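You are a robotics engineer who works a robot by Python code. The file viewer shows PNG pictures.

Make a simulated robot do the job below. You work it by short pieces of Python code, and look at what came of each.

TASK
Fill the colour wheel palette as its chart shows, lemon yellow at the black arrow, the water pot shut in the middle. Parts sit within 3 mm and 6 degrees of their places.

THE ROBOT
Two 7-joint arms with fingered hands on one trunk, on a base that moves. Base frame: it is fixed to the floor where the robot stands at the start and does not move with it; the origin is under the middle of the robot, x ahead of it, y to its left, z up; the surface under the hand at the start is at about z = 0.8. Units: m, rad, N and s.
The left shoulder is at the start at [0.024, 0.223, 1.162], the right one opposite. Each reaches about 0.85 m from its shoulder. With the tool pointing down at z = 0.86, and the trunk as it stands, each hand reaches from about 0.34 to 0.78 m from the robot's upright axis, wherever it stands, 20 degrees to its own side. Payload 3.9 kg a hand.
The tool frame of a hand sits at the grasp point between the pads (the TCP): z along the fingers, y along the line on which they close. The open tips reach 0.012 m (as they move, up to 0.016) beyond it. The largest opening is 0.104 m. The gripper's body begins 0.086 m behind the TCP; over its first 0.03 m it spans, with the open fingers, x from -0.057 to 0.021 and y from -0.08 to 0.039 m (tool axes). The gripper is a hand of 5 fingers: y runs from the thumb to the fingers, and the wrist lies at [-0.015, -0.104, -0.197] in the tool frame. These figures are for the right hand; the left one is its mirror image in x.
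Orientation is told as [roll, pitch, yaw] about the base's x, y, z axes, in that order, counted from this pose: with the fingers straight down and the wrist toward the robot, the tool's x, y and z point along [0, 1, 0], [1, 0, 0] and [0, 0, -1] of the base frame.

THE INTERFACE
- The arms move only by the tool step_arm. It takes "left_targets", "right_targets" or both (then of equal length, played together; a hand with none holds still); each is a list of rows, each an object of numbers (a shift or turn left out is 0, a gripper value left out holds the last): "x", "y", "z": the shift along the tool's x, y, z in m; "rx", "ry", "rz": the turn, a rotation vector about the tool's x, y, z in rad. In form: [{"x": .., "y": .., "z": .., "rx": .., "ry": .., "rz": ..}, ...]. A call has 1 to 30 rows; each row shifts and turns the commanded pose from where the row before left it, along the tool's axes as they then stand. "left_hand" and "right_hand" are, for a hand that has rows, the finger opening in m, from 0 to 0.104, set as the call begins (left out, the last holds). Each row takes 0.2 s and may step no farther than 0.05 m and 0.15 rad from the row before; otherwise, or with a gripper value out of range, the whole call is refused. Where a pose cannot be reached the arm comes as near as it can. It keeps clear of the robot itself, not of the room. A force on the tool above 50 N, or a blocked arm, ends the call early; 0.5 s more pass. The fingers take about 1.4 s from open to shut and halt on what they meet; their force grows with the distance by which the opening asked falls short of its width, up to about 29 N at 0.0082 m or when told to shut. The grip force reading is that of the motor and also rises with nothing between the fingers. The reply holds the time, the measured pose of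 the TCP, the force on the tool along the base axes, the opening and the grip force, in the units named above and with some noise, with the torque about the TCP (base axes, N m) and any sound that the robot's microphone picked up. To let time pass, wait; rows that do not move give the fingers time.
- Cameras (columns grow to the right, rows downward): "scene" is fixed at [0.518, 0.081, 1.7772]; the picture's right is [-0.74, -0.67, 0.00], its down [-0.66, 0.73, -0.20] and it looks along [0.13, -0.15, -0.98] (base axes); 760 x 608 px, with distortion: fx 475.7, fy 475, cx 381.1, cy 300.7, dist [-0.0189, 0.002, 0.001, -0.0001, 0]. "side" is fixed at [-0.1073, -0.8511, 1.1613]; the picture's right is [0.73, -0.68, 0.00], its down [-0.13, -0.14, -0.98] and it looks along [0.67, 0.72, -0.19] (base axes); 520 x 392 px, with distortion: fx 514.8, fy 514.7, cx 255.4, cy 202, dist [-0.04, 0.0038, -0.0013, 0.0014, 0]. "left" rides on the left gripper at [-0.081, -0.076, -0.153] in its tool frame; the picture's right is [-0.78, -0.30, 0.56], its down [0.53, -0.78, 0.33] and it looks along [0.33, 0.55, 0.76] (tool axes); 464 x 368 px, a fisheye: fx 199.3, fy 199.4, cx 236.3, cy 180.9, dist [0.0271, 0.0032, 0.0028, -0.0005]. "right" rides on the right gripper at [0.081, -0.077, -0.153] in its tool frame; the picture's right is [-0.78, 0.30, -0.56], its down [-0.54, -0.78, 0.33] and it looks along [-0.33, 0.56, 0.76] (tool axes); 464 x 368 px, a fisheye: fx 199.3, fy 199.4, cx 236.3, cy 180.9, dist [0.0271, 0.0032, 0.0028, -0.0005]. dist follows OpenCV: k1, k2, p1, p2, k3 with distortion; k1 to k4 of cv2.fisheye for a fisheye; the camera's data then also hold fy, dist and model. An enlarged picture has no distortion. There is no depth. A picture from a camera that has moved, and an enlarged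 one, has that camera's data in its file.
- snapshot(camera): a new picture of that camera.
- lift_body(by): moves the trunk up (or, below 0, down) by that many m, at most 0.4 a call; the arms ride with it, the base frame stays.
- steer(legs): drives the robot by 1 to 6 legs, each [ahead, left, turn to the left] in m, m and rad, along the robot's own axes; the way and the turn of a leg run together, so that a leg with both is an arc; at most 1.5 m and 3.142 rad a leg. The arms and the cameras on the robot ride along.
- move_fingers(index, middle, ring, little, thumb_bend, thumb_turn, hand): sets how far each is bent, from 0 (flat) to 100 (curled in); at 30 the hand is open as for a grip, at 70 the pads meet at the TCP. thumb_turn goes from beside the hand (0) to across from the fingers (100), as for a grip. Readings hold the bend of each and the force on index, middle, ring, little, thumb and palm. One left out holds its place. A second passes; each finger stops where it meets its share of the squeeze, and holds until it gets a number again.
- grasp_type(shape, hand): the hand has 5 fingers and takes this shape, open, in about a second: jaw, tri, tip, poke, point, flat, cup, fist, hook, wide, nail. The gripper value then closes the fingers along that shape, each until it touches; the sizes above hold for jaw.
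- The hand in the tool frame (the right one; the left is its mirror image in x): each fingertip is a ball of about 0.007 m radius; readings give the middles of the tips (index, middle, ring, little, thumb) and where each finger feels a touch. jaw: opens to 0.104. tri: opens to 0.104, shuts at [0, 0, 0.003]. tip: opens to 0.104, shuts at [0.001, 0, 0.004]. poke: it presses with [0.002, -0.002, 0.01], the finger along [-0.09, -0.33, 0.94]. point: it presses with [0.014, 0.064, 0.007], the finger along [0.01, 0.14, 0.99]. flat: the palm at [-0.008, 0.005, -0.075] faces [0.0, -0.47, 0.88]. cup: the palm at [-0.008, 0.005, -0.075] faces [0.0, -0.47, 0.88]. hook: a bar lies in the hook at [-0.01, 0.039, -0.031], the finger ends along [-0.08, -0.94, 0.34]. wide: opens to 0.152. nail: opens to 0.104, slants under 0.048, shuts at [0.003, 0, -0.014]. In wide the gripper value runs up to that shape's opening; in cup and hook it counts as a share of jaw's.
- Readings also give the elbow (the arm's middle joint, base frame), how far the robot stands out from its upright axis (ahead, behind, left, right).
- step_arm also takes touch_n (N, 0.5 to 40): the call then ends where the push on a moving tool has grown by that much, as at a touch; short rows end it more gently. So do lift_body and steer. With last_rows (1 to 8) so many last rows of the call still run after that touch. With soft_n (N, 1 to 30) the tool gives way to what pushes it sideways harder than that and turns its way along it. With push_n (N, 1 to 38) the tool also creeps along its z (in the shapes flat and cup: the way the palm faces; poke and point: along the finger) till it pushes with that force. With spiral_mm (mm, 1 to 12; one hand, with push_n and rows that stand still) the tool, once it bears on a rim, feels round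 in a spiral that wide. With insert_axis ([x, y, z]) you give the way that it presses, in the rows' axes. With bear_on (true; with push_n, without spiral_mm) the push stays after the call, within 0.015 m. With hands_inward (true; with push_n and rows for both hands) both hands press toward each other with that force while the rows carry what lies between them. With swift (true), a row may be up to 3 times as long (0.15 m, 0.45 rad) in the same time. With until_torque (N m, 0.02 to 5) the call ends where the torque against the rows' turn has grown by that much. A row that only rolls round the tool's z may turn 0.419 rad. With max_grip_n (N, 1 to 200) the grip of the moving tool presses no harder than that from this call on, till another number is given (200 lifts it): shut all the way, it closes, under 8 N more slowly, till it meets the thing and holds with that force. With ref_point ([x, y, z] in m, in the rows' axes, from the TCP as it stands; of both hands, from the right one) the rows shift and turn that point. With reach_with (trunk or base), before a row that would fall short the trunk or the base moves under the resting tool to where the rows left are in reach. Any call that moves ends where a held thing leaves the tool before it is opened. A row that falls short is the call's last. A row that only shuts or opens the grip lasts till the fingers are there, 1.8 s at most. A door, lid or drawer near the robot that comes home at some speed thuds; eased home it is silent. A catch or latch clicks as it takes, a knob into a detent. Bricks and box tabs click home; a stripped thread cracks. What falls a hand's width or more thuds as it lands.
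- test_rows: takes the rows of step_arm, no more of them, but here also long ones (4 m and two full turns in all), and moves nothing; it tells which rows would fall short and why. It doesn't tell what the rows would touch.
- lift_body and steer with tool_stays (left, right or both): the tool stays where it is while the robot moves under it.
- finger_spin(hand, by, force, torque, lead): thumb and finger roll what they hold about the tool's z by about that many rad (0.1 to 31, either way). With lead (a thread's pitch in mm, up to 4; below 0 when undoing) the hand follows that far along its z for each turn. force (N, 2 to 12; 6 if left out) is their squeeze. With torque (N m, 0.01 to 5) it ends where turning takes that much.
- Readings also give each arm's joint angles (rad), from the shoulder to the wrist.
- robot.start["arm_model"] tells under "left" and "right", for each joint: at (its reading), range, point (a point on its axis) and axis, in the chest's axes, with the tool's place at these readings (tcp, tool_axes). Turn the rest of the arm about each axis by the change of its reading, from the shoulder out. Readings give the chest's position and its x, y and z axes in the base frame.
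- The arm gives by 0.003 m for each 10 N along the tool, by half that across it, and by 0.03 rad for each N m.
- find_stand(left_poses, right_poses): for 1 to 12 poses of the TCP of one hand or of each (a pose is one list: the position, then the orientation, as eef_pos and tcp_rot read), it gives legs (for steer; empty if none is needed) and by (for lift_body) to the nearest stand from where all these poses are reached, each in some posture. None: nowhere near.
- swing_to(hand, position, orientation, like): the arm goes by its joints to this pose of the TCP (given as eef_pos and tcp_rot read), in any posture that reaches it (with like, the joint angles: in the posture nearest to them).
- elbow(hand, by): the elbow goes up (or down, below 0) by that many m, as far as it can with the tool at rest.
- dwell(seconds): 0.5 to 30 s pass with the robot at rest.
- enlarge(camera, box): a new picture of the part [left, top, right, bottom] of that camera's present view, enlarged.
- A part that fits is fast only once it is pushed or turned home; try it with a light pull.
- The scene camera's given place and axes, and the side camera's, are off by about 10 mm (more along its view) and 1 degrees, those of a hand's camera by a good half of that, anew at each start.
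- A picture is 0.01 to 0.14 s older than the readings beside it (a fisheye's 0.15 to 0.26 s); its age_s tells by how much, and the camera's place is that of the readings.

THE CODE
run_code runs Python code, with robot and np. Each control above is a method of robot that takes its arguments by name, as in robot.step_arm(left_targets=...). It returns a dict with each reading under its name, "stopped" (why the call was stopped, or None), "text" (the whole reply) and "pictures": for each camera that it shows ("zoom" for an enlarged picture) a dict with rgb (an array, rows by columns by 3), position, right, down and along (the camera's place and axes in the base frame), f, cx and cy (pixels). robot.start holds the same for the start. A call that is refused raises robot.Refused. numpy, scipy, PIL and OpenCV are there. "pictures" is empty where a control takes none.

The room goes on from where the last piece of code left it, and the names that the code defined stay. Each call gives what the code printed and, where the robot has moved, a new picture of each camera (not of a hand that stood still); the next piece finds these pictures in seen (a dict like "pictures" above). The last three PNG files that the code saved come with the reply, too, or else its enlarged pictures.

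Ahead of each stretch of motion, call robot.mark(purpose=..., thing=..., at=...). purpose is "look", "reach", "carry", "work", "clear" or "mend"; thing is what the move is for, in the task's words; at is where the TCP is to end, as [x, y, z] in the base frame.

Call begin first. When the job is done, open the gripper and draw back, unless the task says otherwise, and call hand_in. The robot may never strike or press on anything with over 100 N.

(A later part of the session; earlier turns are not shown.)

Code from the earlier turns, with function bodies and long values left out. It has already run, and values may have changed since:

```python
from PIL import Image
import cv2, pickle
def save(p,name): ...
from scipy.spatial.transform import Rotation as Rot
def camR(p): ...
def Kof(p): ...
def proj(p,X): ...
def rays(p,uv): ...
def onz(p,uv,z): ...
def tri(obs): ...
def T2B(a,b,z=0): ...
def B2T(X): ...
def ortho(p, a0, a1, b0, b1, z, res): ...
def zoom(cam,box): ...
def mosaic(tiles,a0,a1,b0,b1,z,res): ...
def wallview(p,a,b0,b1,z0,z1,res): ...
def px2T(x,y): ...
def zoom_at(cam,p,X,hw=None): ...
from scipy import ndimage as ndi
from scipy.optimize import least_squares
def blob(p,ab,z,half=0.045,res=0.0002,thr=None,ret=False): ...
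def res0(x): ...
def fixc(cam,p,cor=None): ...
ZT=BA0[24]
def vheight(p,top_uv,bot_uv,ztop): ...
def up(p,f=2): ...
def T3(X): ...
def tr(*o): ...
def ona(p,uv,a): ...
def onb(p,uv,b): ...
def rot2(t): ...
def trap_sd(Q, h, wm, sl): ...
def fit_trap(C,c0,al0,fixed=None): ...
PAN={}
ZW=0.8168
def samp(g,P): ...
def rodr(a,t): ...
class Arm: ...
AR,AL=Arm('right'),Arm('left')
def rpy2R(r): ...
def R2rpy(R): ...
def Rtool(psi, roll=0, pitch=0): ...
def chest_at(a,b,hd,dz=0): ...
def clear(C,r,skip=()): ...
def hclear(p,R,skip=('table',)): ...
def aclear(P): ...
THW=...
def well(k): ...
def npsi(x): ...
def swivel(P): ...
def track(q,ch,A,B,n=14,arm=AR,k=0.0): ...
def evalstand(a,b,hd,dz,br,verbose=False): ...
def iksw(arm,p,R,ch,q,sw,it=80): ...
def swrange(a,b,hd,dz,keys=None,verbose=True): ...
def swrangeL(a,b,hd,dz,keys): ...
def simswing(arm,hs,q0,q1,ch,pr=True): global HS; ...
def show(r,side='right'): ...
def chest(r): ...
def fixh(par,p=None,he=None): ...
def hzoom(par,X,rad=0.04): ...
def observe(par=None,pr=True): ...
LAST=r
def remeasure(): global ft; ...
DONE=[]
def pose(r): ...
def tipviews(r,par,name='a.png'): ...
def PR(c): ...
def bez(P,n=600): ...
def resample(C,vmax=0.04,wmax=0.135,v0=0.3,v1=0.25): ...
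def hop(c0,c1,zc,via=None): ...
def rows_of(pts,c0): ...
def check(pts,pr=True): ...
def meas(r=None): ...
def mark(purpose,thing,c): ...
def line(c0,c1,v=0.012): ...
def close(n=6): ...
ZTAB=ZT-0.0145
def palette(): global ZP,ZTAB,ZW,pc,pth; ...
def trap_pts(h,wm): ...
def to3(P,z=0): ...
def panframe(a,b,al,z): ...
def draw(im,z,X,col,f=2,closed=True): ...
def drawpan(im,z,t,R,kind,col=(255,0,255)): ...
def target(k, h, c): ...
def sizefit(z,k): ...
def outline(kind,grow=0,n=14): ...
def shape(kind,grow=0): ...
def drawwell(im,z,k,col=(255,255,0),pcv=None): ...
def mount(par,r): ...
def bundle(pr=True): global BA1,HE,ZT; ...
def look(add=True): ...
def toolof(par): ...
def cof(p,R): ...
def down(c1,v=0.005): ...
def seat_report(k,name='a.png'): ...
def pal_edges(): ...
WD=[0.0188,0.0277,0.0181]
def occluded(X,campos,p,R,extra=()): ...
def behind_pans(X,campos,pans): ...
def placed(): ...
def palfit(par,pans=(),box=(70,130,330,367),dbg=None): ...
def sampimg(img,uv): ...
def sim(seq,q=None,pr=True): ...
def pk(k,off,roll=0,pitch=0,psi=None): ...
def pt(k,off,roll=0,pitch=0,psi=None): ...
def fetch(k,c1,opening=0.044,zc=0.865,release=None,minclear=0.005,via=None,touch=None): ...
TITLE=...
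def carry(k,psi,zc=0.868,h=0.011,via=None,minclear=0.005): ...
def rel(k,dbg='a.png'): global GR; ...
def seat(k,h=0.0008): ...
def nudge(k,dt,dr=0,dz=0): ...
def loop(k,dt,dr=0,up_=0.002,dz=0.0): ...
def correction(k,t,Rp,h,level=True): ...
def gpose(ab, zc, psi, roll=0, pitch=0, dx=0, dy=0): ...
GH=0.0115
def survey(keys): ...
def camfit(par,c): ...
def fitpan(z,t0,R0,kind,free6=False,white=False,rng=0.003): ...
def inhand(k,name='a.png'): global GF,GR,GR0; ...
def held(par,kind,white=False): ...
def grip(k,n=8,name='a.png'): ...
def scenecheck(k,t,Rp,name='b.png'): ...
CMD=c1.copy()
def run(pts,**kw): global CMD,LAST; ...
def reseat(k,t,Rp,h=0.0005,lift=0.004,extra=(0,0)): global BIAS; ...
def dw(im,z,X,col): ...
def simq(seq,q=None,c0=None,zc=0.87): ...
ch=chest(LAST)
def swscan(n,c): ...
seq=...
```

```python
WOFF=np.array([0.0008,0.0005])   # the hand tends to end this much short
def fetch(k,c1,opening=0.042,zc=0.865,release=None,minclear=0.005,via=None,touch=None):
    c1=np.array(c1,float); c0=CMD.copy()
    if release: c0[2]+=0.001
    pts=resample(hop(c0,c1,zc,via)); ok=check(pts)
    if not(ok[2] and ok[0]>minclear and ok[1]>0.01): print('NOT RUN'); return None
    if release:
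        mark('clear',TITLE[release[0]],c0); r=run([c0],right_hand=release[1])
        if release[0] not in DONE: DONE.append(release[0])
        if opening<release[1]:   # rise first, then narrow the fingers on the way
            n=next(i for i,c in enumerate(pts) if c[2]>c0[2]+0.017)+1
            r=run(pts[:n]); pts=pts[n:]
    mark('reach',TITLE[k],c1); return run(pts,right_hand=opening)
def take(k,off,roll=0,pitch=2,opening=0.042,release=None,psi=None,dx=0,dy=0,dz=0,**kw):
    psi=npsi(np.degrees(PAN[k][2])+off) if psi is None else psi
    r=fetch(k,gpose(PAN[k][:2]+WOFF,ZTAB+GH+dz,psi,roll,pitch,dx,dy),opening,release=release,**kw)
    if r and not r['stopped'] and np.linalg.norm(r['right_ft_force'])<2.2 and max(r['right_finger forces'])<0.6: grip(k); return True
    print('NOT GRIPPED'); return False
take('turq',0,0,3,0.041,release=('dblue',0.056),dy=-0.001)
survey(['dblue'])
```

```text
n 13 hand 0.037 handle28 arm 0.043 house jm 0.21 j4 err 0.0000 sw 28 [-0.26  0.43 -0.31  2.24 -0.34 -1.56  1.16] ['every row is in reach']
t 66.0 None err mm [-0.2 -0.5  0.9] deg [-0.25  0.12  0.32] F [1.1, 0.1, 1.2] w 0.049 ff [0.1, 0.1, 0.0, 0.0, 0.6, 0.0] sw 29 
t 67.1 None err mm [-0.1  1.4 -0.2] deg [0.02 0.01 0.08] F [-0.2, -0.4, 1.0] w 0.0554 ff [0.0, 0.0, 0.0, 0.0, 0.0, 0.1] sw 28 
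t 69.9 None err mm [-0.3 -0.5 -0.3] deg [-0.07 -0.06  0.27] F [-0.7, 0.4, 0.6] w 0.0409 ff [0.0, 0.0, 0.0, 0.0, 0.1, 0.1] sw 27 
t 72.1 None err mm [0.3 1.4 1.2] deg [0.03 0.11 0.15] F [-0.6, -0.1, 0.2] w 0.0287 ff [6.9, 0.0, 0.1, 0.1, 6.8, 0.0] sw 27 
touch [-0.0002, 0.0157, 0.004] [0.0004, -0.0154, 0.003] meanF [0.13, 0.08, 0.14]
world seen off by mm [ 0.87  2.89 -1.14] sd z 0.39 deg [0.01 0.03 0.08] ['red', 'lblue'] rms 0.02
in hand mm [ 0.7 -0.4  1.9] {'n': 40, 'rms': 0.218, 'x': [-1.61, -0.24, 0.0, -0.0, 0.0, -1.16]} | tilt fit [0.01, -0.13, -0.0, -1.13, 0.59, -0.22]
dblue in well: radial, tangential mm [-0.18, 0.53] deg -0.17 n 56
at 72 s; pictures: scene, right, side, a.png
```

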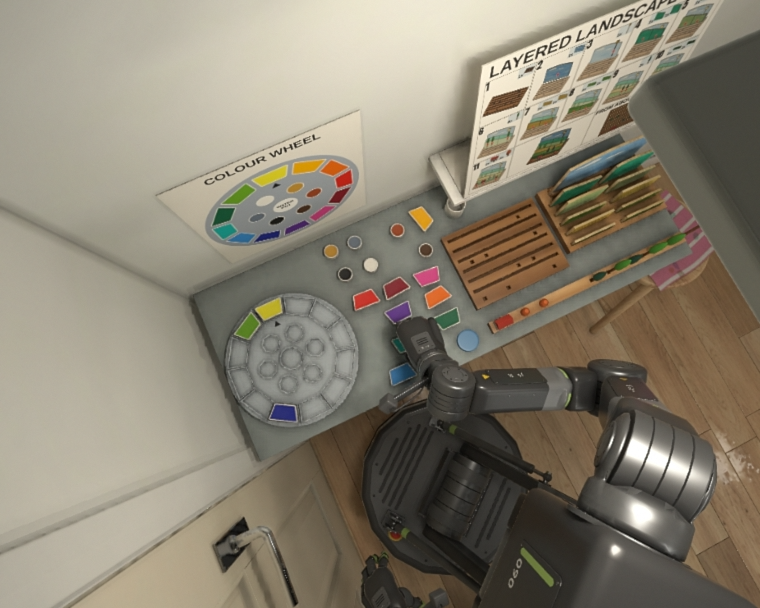

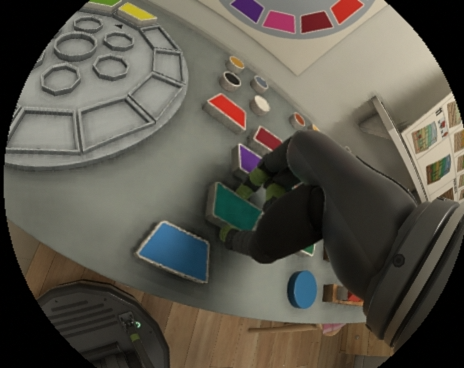

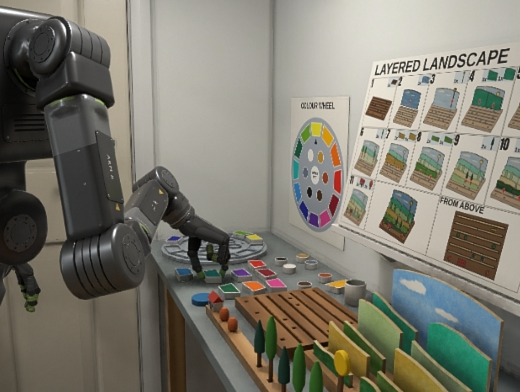

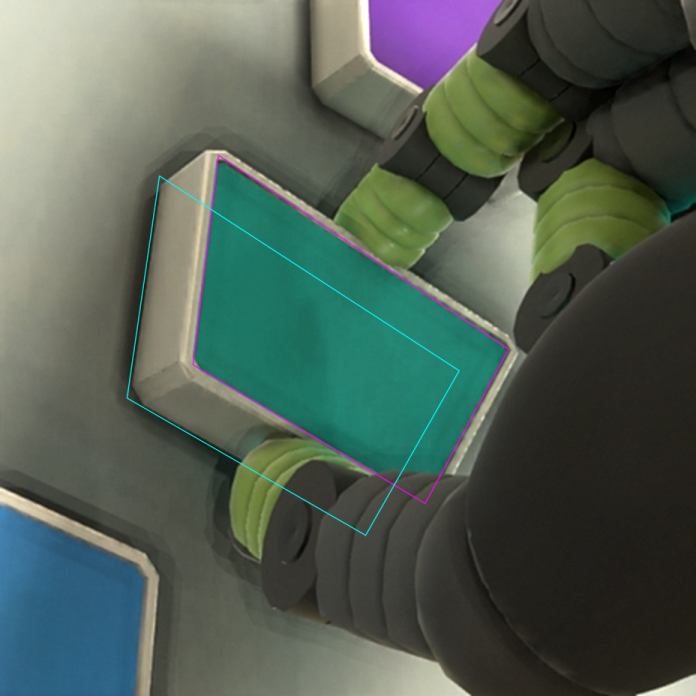

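```python
BIAS=-0.0003
def carry(k,psi,zc=0.868,h=0.010,via=None,minclear=0.005):
    c1=target(k,h,[0,0,0,psi,CMD[4],CMD[5]]); c1[:2]+=WOFF; pts=resample(hop(CMD,c1,zc,via)); ok=check(pts)
    if not(ok[2] and ok[0]>minclear and ok[1]>0.01): print('NOT RUN'); return None
    mark('carry',TITLE[k],c1); return run(pts)
def seat(k,h=0.0006):
    t,Rp,d,info=rel(k,'b.png')
    if info['n']<22 or np.abs(d[:2]).max()>4.2 or abs(d[2]-10)>3.5: print('CHECK FIRST'); return
    c1=correction(k,t,Rp,h); mark('carry',TITLE[k],c1); r=run(down(c1),touch_n=2.5); return rel(k)
r=carry('turq',90)
if r and not r['stopped']: S=seat('turq')
```

```text
n 16 hand 0.011 left2 arm 0.043 house jm 0.21 j4 err 0.0000 sw 40 [ 0.76  0.26 -0.73  1.15  0.95 -1.01 -0.5 ] ['every row is in reach']
t 75.7 None err mm [-1.1 -0.2 -0.4] deg [ 0.2   0.11 -0.14] F [0.6, -1.5, 0.3] w 0.0278 ff [6.8, 0.0, 0.0, 0.0, 6.9, 0.1] sw 39 
palette seen off by mm [-1.03 -0.5  -0.69] deg [-0.04 -1.79  0.  ] n 56 / 105 mean res wedge 0.02 round -0.09
pan vs well mm [ 0.3  1.2 11.3] yaw 0.3 tilt 2.0 {'n': 43, 'rms': 0.123, 'x': [-0.16, 0.23, -0.0, -0.13, 0.53, 0.05]}
corr mm [ -0.1  -1.2 -10.6] deg [-0.34  1.44  1.43]
t 77.6 stopped in row 4 (right hand): the force on the tool changed by as much as was asked; the commanded pose now lies on the row's line, as far along as the tool got err mm [0.5 2.2 1.2] deg [ 0.08  0.1  -0.25] F [1.6, 1.3, 2.0] w 0.0274 ff [7.7, 0.0, 0.1, 0.0, 6.7, 0.1] sw 39 
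palette seen off by mm [ 0.79  2.11 -0.3 ] deg [0.02 0.03 0.06] n 82 / 99 mean res wedge 0.01 round -0.09
pan vs well mm [0.8 0.2 0.7] yaw 0.8 tilt 5.6 {'n': 48, 'rms': 0.075, 'x': [0.78, -1.12, -0.0, 7.2, 0.76, 1.13]}
at 78 s; pictures: scene, right, side, b.png, a.png
```

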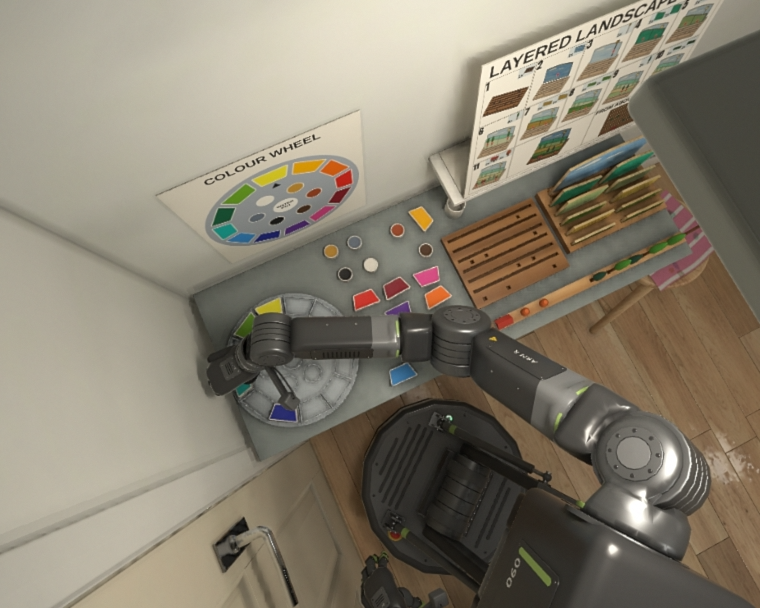

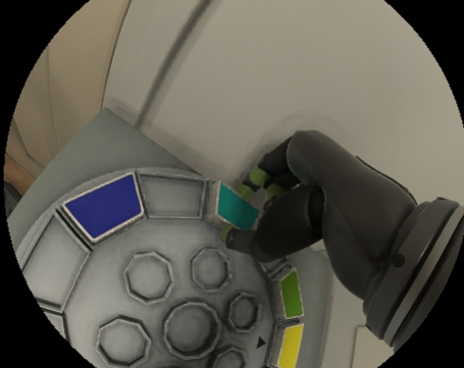

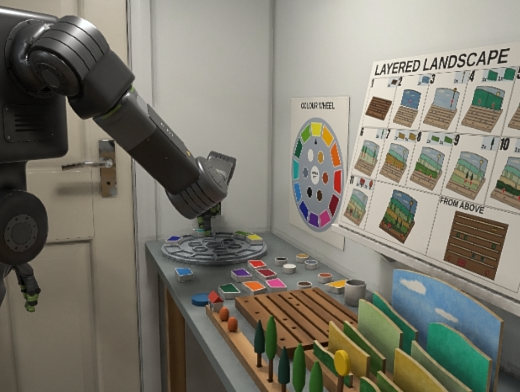

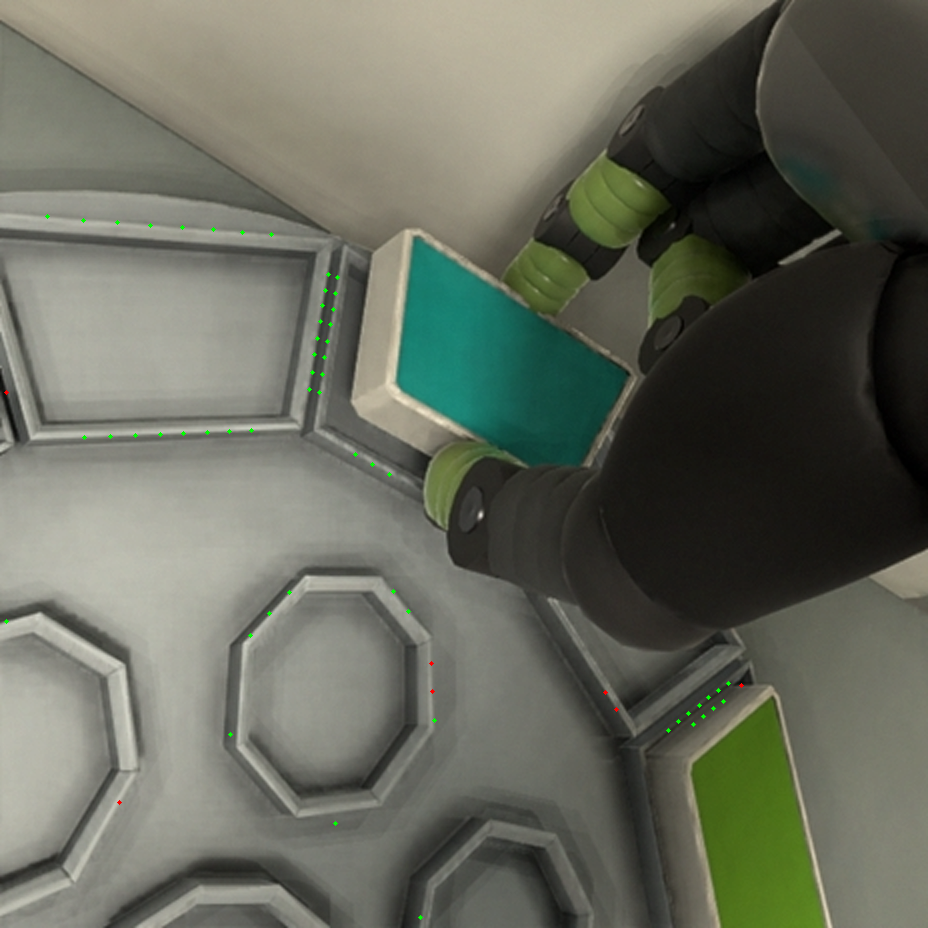

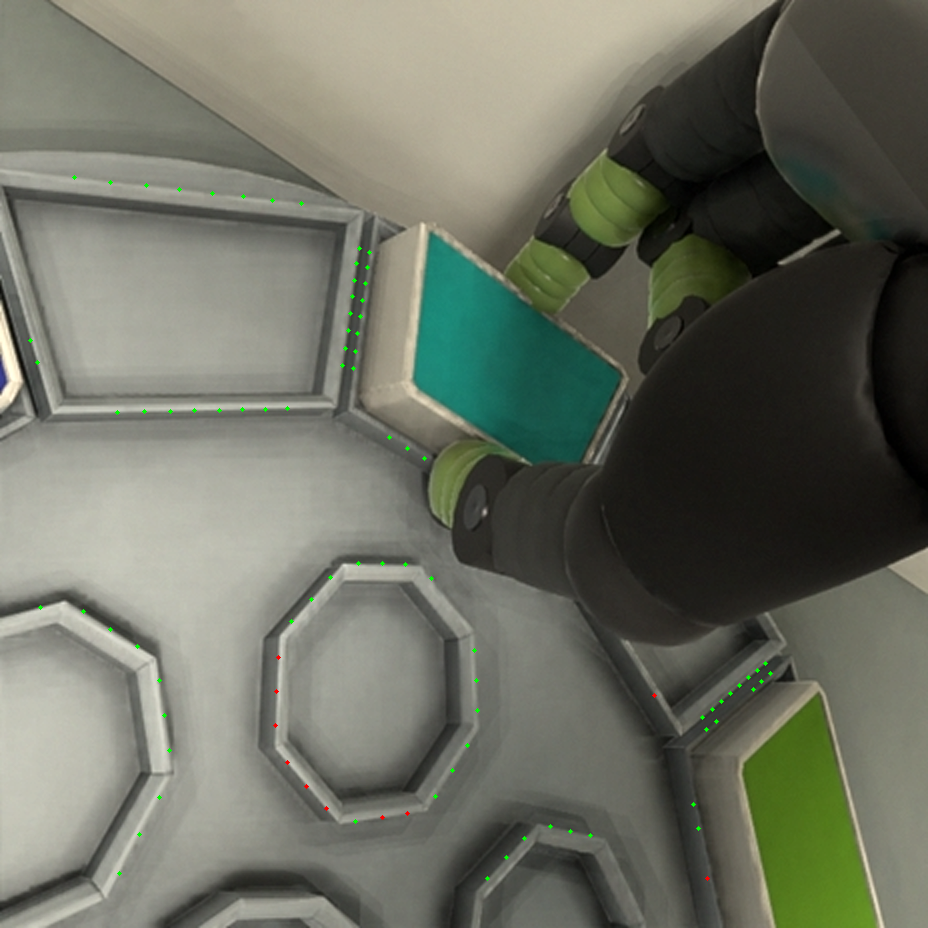

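```python
def rob(e): return np.sign(e)*np.sqrt(np.log1p(e*e))
def palfit(par,pans=(),box=(150,140,310,300),dbg=None):
    z=fixh(par,zoom('right',box)); img=cv2.GaussianBlur(z['rgb'].astype(np.float32),(0,0),0.6); X,N,K=pal_edges(); p,R=toolof(par)
    uv=proj(z,X); ok=(uv>6).all(1)&(uv<457).all(1)&(np.linalg.norm(X-p,axis=1)<0.16)
    ok&=~occluded(X,z['position'],p,R)&~behind_pans(X,z['position'],list(pans)+placed()); X,N,K=X[ok],N[ok],K[ok]
    c=np.r_[p[:2],ZW]; sig=np.array([3e-3,3e-3,1e-3,1.2e-3,1.2e-3,0.003])
    def mv(x,X): return (X-c)@Rot.from_rotvec(x[3:]).as_matrix().T+c+x[:3]
    def prof(Xm,s):
        Q=Xm[:,None]+N[:,None]*s[None,:,None]; uv=proj(z,Q.reshape(-1,3)).reshape(len(Xm),len(s),2); I=sampimg(img,uv)
        L=np.log(I.mean(-1)+8); g=-ndi.gaussian_filter1d(L,3,axis=1,order=1)*20; g[(I.max(-1)-I.min(-1))>0.22*I.max(-1)]=0; return g,uv
    s=np.arange(-0.008,0.008,0.00005); gr=np.arange(-0.005,0.0051,0.0002); DX,DY=[a.ravel() for a in np.meshgrid(gr,gr)]; cand=[]
    J=np.round((N[None,:,0]*DX[:,None]+N[None,:,1]*DY[:,None]+0.008)/0.00005).astype(int)
    for dz in np.arange(-0.003,0.0021,0.001):
        g,_=prof(X+[0,0,dz],s); g=np.clip(ndi.gaussian_filter1d(g,2,axis=1),-0.1,0.25); sc_=g[np.arange(len(X))[None],J].mean(1); i=sc_.argmax(); cand.append((sc_[i],DX[i],DY[i],dz))
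    best=None
    for cd in sorted(cand)[::-1][:3]:
        x=np.r_[cd[1:],0,0,0]
        for rg in(0.0007,0.0005):
            s=np.arange(-rg-0.0005,rg+0.0005,0.00005); g,uv=prof(mv(x,X),s); g[:,:10]=-9; g[:,-10:]=-9; j=g.argmax(1); ii=np.arange(len(j)); ok=(g[ii,j]>0.06)&(j>10)&(j<len(s)-11)
            D=rays(z,uv[ii,j][ok])
            def er(x):
                Xm=mv(x,X[ok]); H=z['position']+D*((Xm[:,2]-z['position'][2])/D[:,2])[:,None]; return ((H-Xm)*N[ok]).sum(1)
            so=least_squares(lambda x:np.r_[rob(er(x)/2e-4),x/sig],x,x_scale=sig); x=so.x
        e=er(x)*1e3; score=np.exp(-(e/0.25)**2).sum()-0.5*((x/sig)**2).sum()
        if best is None or score>best[0]: best=(score,x,e,uv[ii,j][ok],ok)
    score,x,e,UU,ok=best
    if dbg:
        im=np.clip(up(z)*1.4,0,255).astype(np.uint8)
        for u,ee in zip(UU,e): cv2.circle(im,tuple(np.round((u+.5)*2-.5).astype(int)),2,(0,255,0) if abs(ee)<0.3 else (255,0,0),-1)
        Image.fromarray(im).save(dbg)
    global PFQ; PFQ=(abs(e)<0.3).sum()/len(X)
    print('palette seen off by mm',np.round(T3(x[:3])*1e3,2),'deg',np.round(np.degrees(x[3:]),2),'n',(abs(e)<0.3).sum(),'/',len(X))
    dR=Rot.from_rotvec(x[3:]).as_matrix(); return lambda t,Rp:(dR.T@(t-c-x[:3])+c,dR.T@Rp)
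WD[2]=0.0180
def slide(k,dt,dr=0,up_=0.0015,back=0.45,dz=-0.0006):
    w=well(k); d=rot2(w[2])@[dr,dt]; u=CMD.copy(); u[:2]+=d; u[2]+=up_; c=CMD.copy(); c[:2]+=d*(1-back); c[2]+=dz
    mark('mend',TITLE[k],c); return run([u,u,(u+c)/2,c],touch_n=4)
slide('turq',-0.0024,0.0003); S=rel('turq')
```

```text
t 78.7 None err mm [-0.5  1.5 -0.2] deg [ 0.08  0.1  -0.25] F [-0.6, -0.5, -0.8] w 0.0274 ff [7.1, 0.0, 0.1, 0.0, 6.8, 0.1] sw 39 
palette seen off by mm [ 0.55  2.16 -1.06] deg [-0.02 -0.03  0.07] n 91 / 100
pan vs well mm [ 0.7 -0.5  1.3] yaw 0.0 tilt 1.0 {'n': 44, 'rms': 0.134, 'x': [0.45, 0.0, -0.0, 2.12, 0.22, 0.29]}
at 79 s; pictures: scene, side, a.png
```

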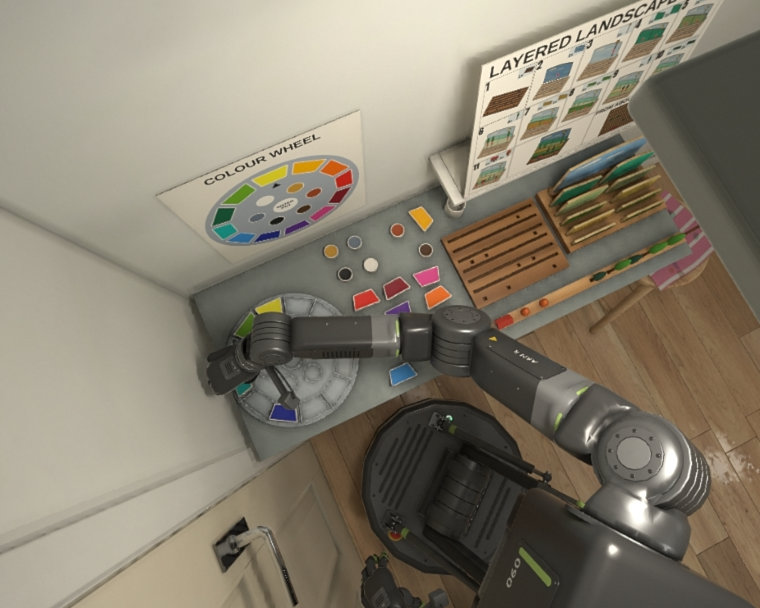

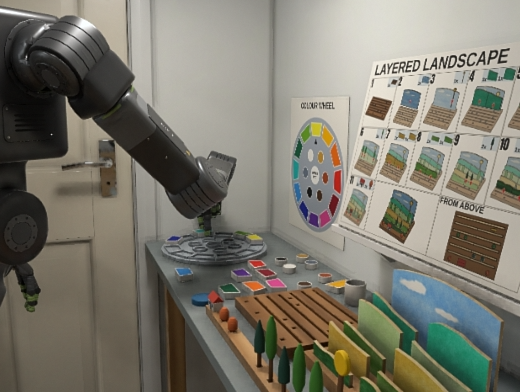

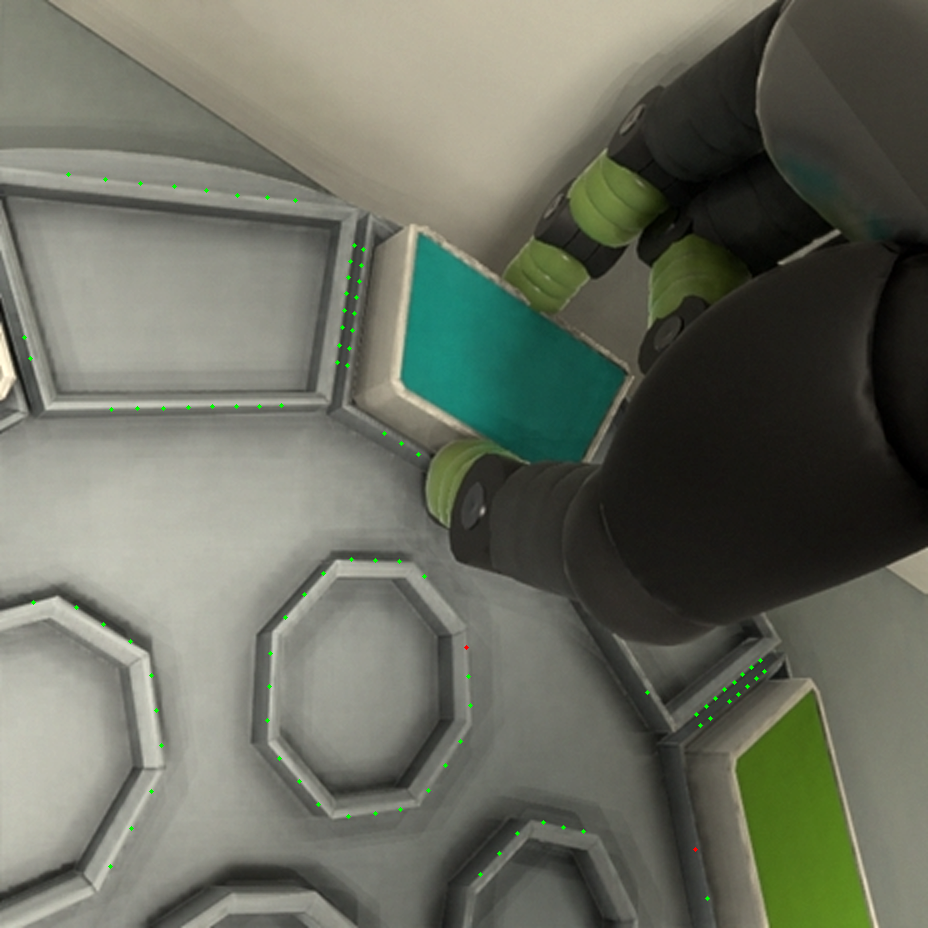

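```python
BIAS=-0.0006
def fetch(k,c1,opening=0.042,zc=0.865,release=None,minclear=0.005,via=None,touch=None):
    c1=np.array(c1,float); c0=CMD.copy()
    pts=resample(hop(c0,c1,zc,via)); ok=check(pts)
    if not(ok[2] and ok[0]>minclear and ok[1]>0.01): print('NOT RUN'); return None
    if release:
        mark('clear',TITLE[release[0]],c0); r=run([c0],right_hand=release[1])
        if release[0] not in DONE: DONE.append(release[0])
        if abs(opening-release[1])>0.003:   # rise first, then set the fingers on the way
            n=next(i for i,c in enumerate(pts) if c[2]>c0[2]+0.017)+(1 if opening<release[1] else 3)
            r=run(pts[:n]); pts=pts[n:]
        else: opening=release[1]
    mark('reach',TITLE[k],c1); return run(pts,right_hand=opening)
take('orange',0,0,2,0.060,release=('turq',0.040),psi=np.degrees(PAN['orange'][2])-270,dz=0.0005)
show(LAST); survey(['turq'])
```

```text
n 26 hand 0.014 left2 arm 0.039 house jm 0.02 j6 err 0.0001 sw -14 [ 0.14 -0.16  0.35  1.84 -0.93 -1.94  1.48] ['every row is in reach']
t 80.3 None err mm [-0.6  1.6 -0.1] deg [ 0.08  0.1  -0.25] F [-0.1, 0.3, -0.3] w 0.0392 ff [0.0, 0.0, 0.1, 0.0, 0.0, 0.0] sw 39 
t 81.8 None err mm [-1.7  0.  -0.6] deg [-0.14  0.32  0.2 ] F [0.1, 0.2, -0.4] w 0.039 ff [0.1, 0.0, 0.0, 0.0, 0.0, 0.0] sw 38 
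t 86.6 None err mm [-0.6  0.  -2.5] deg [-0.14 -0.    0.12] F [-0.4, -0.3, 0.4] w 0.06 ff [0.0, 0.1, 0.0, 0.0, 0.0, 0.0] sw -9 
t 88.2 None err mm [-1.   0.4 -2.9] deg [-0.14  0.11  0.12] F [-0.2, -0.2, 0.1] w 0.0464 ff [7.2, 0.0, 0.1, 0.1, 7.3, 0.0] sw -9 
touch [-0.0003, 0.0255, 0.0037] [-0.0023, -0.0253, 0.0033] meanF [-0.14, -0.29, 0.02]
world seen off by mm [ 0.41  0.93 -0.07] sd z 0.25 deg [ 0.08  0.02 -0.08] ['purple', 'umber', 'sienna', 'pink', 'dred', 'yorange'] rms 0.09
in hand mm [ 0.6 -0.4  0.7] {'n': 47, 'rms': 0.145, 'x': [0.6, 0.05, 0.0, 0.0, -0.0, -0.19]} | tilt fit [0.01, 0.05, 0.0, 0.14, -0.97, -0.06]
t 88.2 stopped None T [0.5708 0.0955 0.8123] rpy [-0.002, -0.037, -1.887] F [-0.2, -0.2, 0.1] w 0.0464 gf 8.0
  q [0.122, -0.103, 0.297, 1.85, -0.88, -2.0, 1.52] E [0.2709 0.1129 0.9237]
turq in well: radial, tangential mm [-0.83, 0.2] deg 0.23 n 49
at 88 s; pictures: scene, right, side, a.png
```

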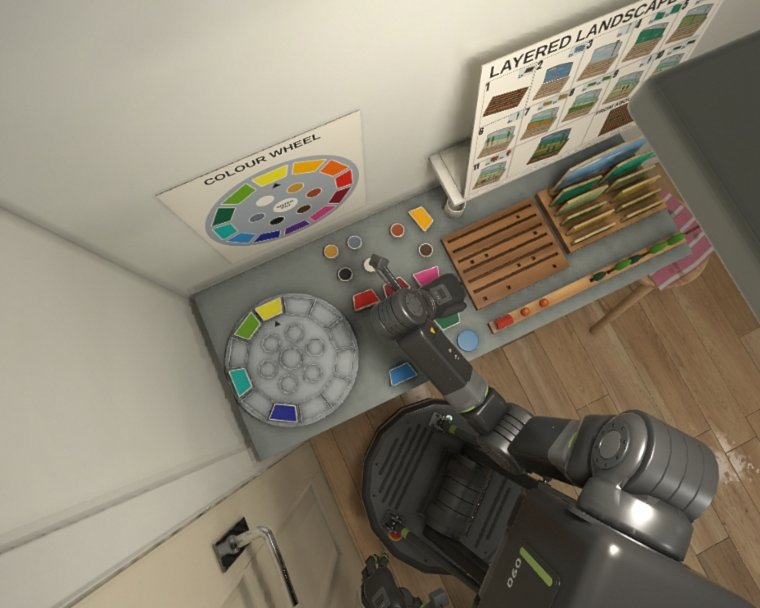

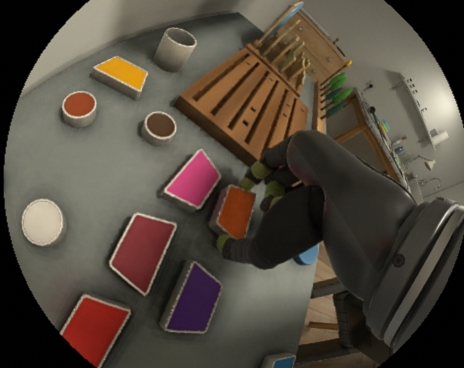

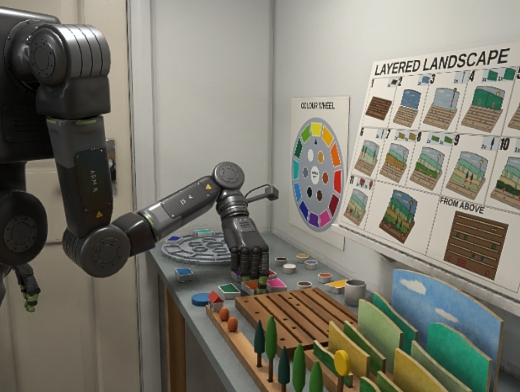

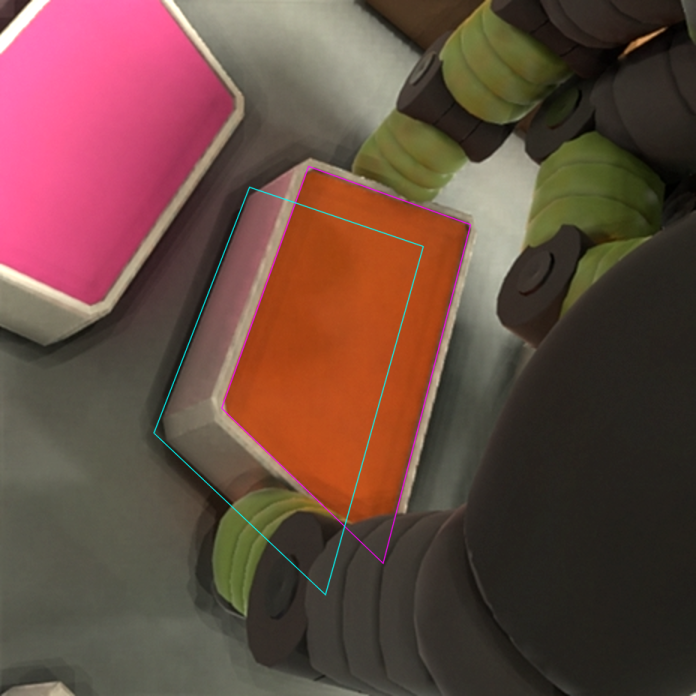

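```python
def seat(k,h=0.0006):
    t,Rp,d,info=rel(k,'b.png')
    if info['n']<22 or np.abs(d[:2]).max()>4.2 or abs(d[2]-10)>4 or PFQ<0.55: print('CHECK FIRST'); return
    c1=correction(k,t,Rp,h,level=False); mark('carry',TITLE[k],c1); r=run(down(c1),touch_n=2.5); S=rel(k); tiltdir(k,S); return S
def tiltdir(k,S):
    w=well(k); n=rot2(-w[2])@B2T(S[1][:,2]); dd=rot2(-w[2])@S[2][:2]
    print('radial, tangential: offset',np.round(dd,1),'top leans deg',np.round(np.degrees(n),1))
r=carry('orange',30,h=0.009)
if r and not r['stopped']: S=seat('orange',0.001)
```

```text
n 19 hand 0.020 board1 arm 0.057 house jm 0.02 j6 err 0.0001 sw 13 [ 0.19  0.18 -0.08  1.8   0.03 -1.31  0.25] ['every row is in reach']
t 92.4 None err mm [-0.2 -0.1 -1.4] deg [0.01 0.29 0.06] F [1.0, -0.8, -0.2] w 0.0453 ff [7.2, 0.0, 0.0, 0.0, 7.1, 0.0] sw 24 
palette seen off by mm [ 1.27  0.44 -4.62] deg [-0.08  0.08  0.23] n 102 / 116
pan vs well mm [-1.5 -0.8 12.1] yaw -0.1 tilt 0.9 {'n': 43, 'rms': 0.143, 'x': [-0.09, -0.17, -0.0, 0.67, 0.54, 0.17]}
corr mm [  1.8   0.2 -11.1] deg [ 0.13 -0.   -0.  ]
t 93.7 stopped in row 4 (right hand): the force on the tool changed by as much as was asked; the commanded pose now lies on the row's line, as far along as the tool got err mm [-0.6  0.8  6.6] deg [-0.29  0.06  0.01] F [-1.4, -0.7, 1.2] w 0.0453 ff [6.8, 0.0, 0.1, 0.1, 8.6, 0.0] sw 24 
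palette seen off by mm [1.48 0.99 0.54] deg [-0.06  0.04  0.2 ] n 97 / 114
pan vs well mm [-0.3 -0.5  3.7] yaw -0.2 tilt 0.7 {'n': 44, 'rms': 0.149, 'x': [0.0, -0.44, -0.0, 0.7, 0.26, 0.13]}
radial, tangential: offset [ 0.3 -0.5] top leans deg [ 0.3 -0.7]
at 94 s; pictures: scene, right, side, b.png, a.png
```

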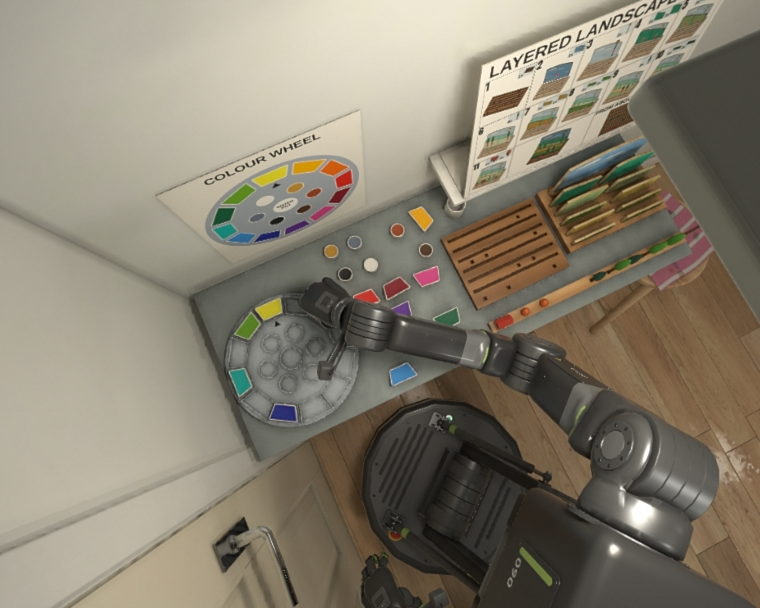

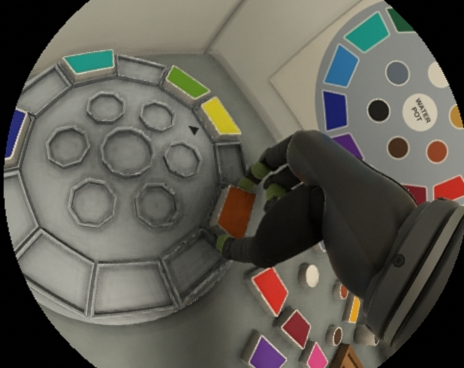

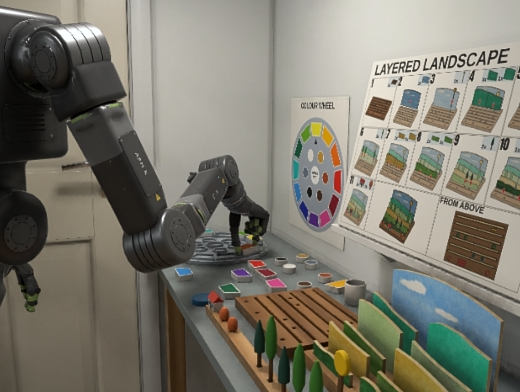

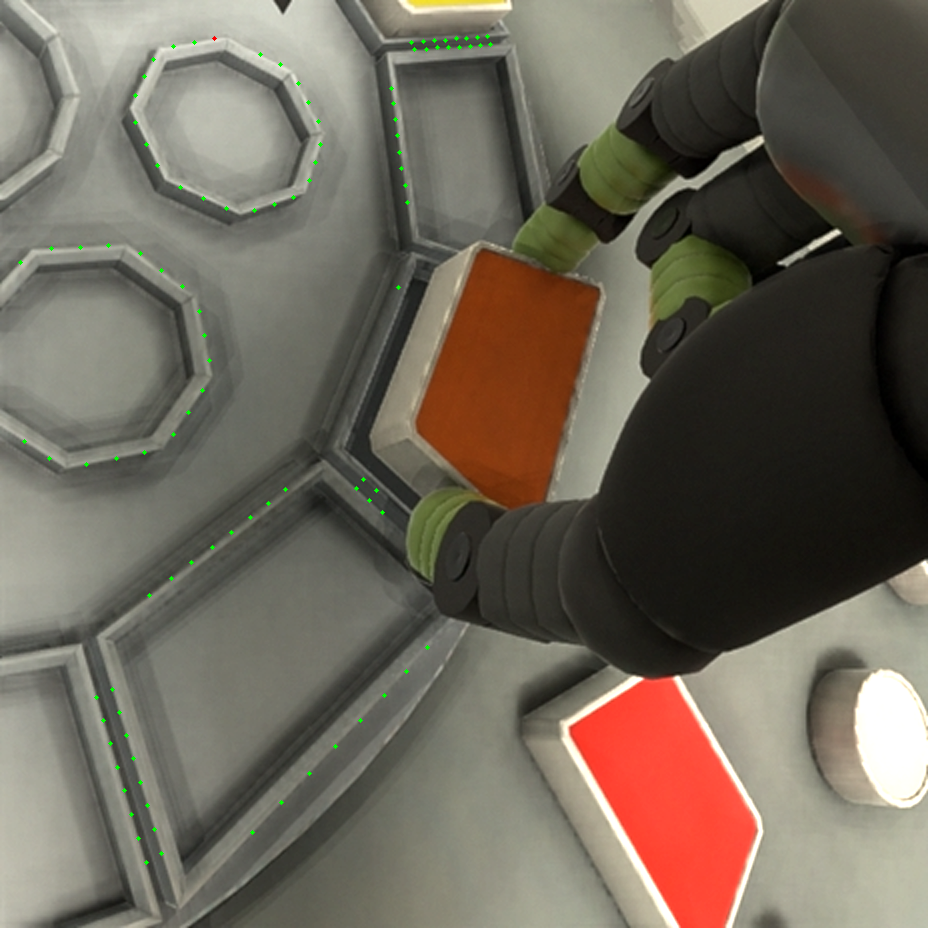

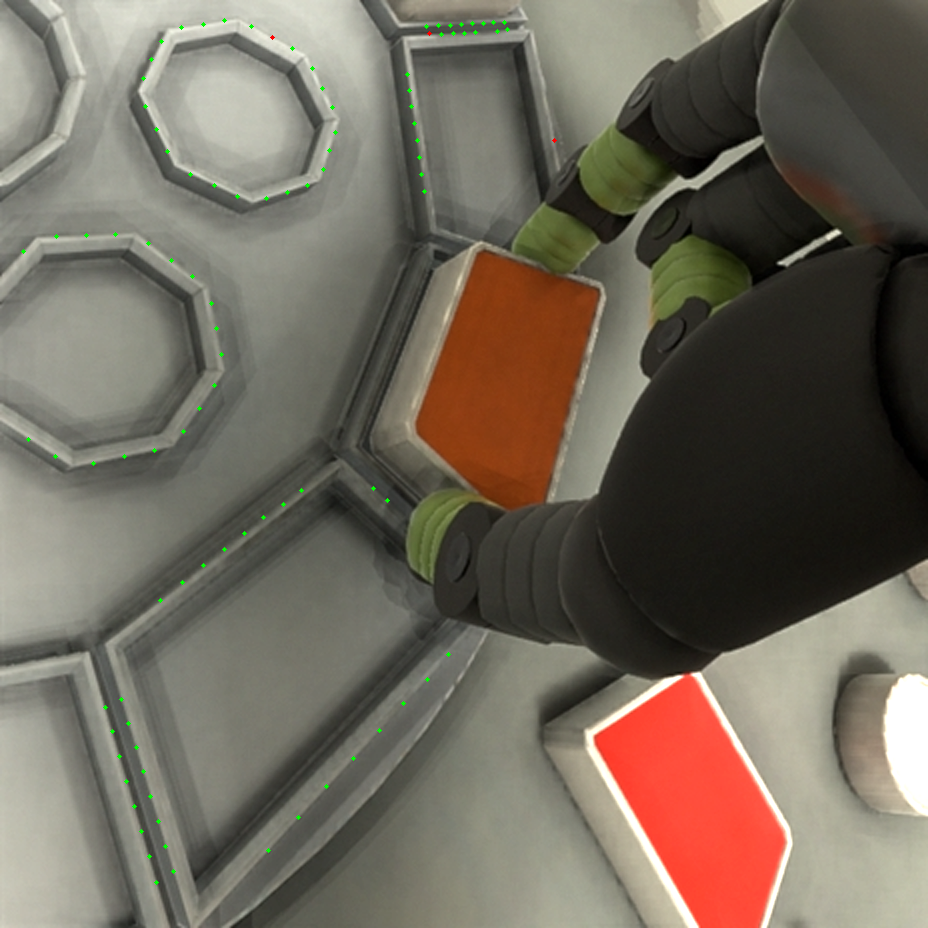

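```python
print(LAST['right_touch'],LAST['right_fingertips'][4])
def letgo(k,w):
    mark('clear',TITLE[k],CMD); r=run([CMD],right_hand=w)
    if k not in DONE: DONE.append(k)
    return r
def settled(k,name='a.png'):
    kind='w' if k in THW else 'r'; par=look(False); t0,R0=panframe(*well(k),ZP+0.0145)
    f=palfit(par,[(t0,R0,kind,0.0145)],dbg=name); t1,R1=f(t0,R0); ts=2*t0-t1; z=hzoom(par,ts,0.045)
    t,Rp,info,U=fitpan(z,ts,R0,kind,2,k=='white'); t,Rp=f(t,Rp); w=well(k)
    S=(t,Rp,(T3(t)-[w[0],w[1],ZP+0.0145])*1e3,info); print(info); tiltdir(k,S); return S
letgo('orange',0.056); S=settled('orange')
```

```text
[[-0.0008, 0.0246, 0.0033], None, None, None, [-0.0022, -0.0265, 0.0049]] [0.0001, -0.0312, 0.0032]
t 95.2 None err mm [-0.   0.5  3.2] deg [-0.17  0.06  0.18] F [0.0, 0.2, 0.2] w 0.0561 ff [0.1, 0.0, 0.0, 0.0, 0.1, 0.0] sw 24 
palette seen off by mm [1.37 0.99 0.37] deg [-0.06  0.05  0.2 ] n 97 / 115
{'n': 55, 'rms': 0.084, 'x': [-0.26, 0.16, -0.0, -0.38, 0.34, 0.12]}
radial, tangential: offset [-0.3  0.2] top leans deg [0.4 0.3]
at 95 s; pictures: scene, right, side, a.png
```

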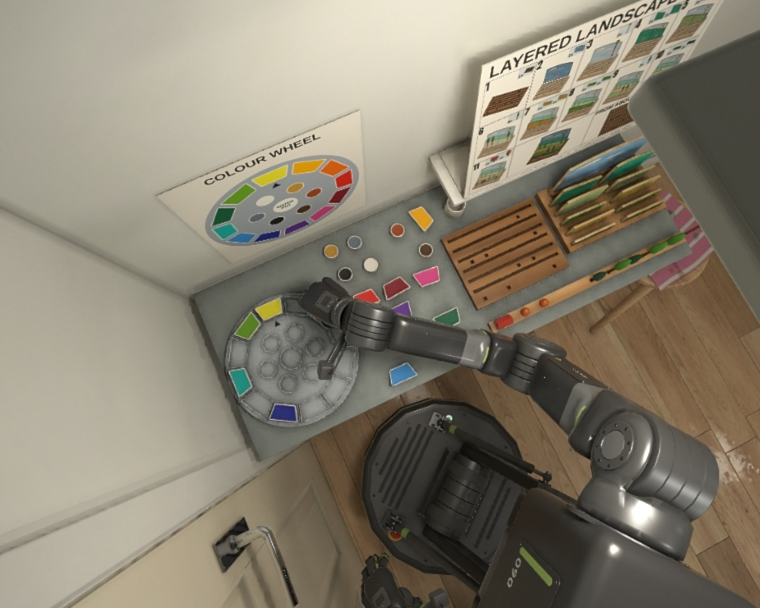

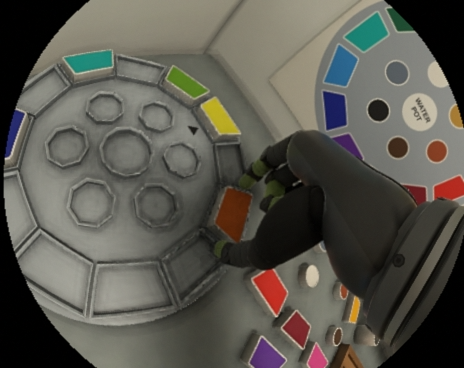

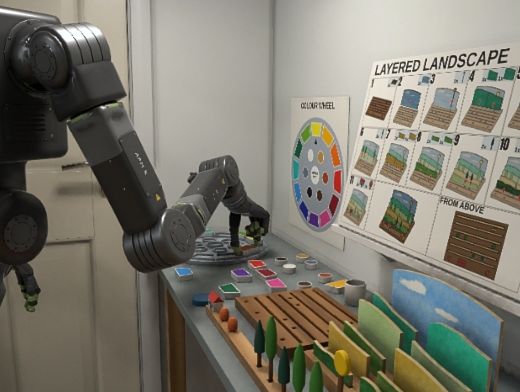

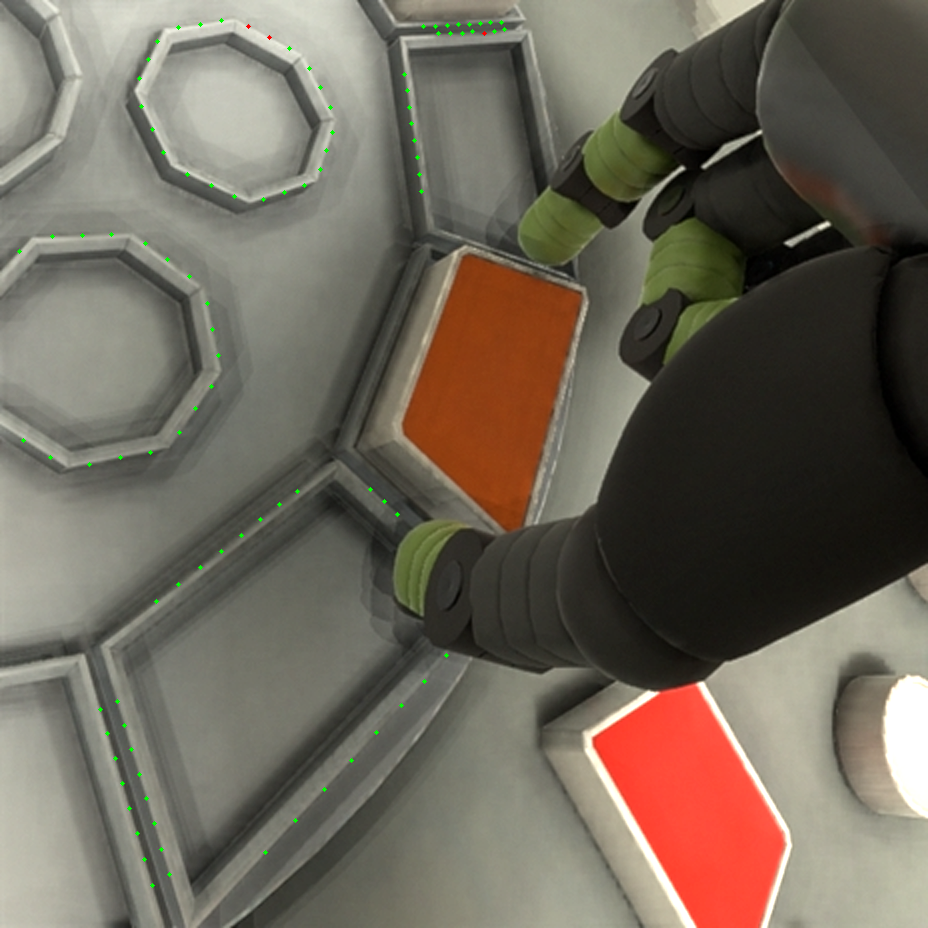

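```python
print(LAST['chest position'],LAST['trunk travel left (down, up)'])
def truepose(k):
    par=look(); p,R=toolof(par); x,sd=camfit(par,T2B(*PAN[k][:2],ZT)); e=cof(p-x[:3],R)-CMD; print('true - commanded mm',np.round(e[:3]*1e3,1),'deg',np.round(e[3:],2)); return e,sd
def take(k,off,roll=0,pitch=2,opening=0.042,release=None,psi=None,dx=0,dy=0,dz=0,tol=0.0025,**kw):
    psi=npsi(np.degrees(PAN[k][2])+off) if psi is None else psi
    want=gpose(PAN[k][:2],ZTAB+GH+dz,psi,roll,pitch,dx,dy); c1=want.copy(); c1[:2]+=WOFF
    r=fetch(k,c1,opening,release=release,**kw)
    if not(r and not r['stopped'] and np.linalg.norm(r['right_ft_force'])<2.2 and max(r['right_finger forces'])<0.6): print('NOT GRIPPED'); return False
    e,sd=truepose(k); d=(want-CMD-e)[:3]
    if abs(d[2])>0.0015 or np.linalg.norm(d[:2])>tol:
        if np.abs(d).max()>0.006: print('NOT GRIPPED',d); return False
        c=CMD.copy(); c[:3]+=d; print('fix',d); run([c])
    grip(k); return True
take('red',180,0,2,0.043,release=('orange',0.056)) if False else None
def after(k,w):   # the pan is already let go at opening w: rise, then set the fingers on the way
    return dict(release=(k,w),opened=True)
def fetch(k,c1,opening=0.042,zc=0.865,release=None,minclear=0.005,via=None,opened=False):
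    c1=np.array(c1,float); c0=CMD.copy()
    pts=resample(hop(c0,c1,zc,via)); ok=check(pts)
    if not(ok[2] and ok[0]>minclear and ok[1]>0.01): print('NOT RUN'); return None
    if release:
        if not opened: letgo(*release)
        if abs(opening-release[1])>0.003:
            n=next(i for i,c in enumerate(pts) if c[2]>c0[2]+0.017)+1
            mark('clear',TITLE[release[0]],pts[n-1]); r=run(pts[:n]); pts=pts[n:]
        else: opening=release[1]
    mark('reach',TITLE[k],c1); return run(pts,right_hand=opening)
if take('red',180,0,2,0.043,**after('orange',0.056)): survey(['orange'])
```

```text
[0.1497, 0.1571, 1.2441] [-0.357, 0.034]
n 9 hand 0.115 back22 arm 0.041 house jm 0.46 j6 err 0.0001 sw 18 [ 0.05  0.25 -0.09  1.9  -0.26 -1.46  0.84] ['every row is in reach']
t 96.2 None err mm [-0.6 -0.8  4.5] deg [-0.21  0.    0.41] F [0.4, 0.7, -0.7] w 0.0557 ff [0.0, 0.1, 0.1, 0.0, 0.0, 0.0] sw 24 
t 97.9 None err mm [-1.5  0.2  3.8] deg [-0.18 -0.   -0.05] F [-0.6, -0.4, -0.4] w 0.0426 ff [0.0, 0.1, 0.1, 0.0, 0.0, 0.1] sw 17 
world seen off by mm [0. 0. 0.] sd z 1.50 deg [0. 0. 0.] [] rms 0.00
true - commanded mm [-1.3  0.8  3.8] deg [-0.12 -0.05  0.06]
fix [ 0.0005 -0.0013 -0.0038]
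t 98.4 None err mm [-0.5  1.3  3.1] deg [-0.18 -0.   -0.05] F [0.6, 0.2, 0.4] w 0.0426 ff [0.0, 0.0, 0.0, 0.0, 0.2, 0.0] sw 17 
t 100.0 None err mm [-0.4  1.3  3. ] deg [-0.18 -0.   -0.05] F [0.8, 0.8, 0.0] w 0.0274 ff [7.9, 0.0, 0.0, 0.0, 7.9, 0.0] sw 17 
touch [-0.0002, 0.0159, 0.0044] [0.0005, -0.0169, 0.0027] meanF [-0.03, 0.12, 0.04]
world seen off by mm [ 0.76  1.3  -0.49] sd z 0.11 deg [ 0.04  0.11 -0.09] ['black', 'ochre', 'dgreen', 'lemon'] rms 0.05
in hand mm [ 1.  -0.5  0.2] {'n': 40, 'rms': 0.206, 'x': [0.69, 0.27, 0.0, 0.0, 0.0, -0.18]} | tilt fit [0.01, 0.01, -0.0, 0.31, 0.08, -0.12]
orange in well: radial, tangential mm [-0.08, 0.6] deg 0.35 n 56
at 100 s; pictures: scene, right, side, a.png
```

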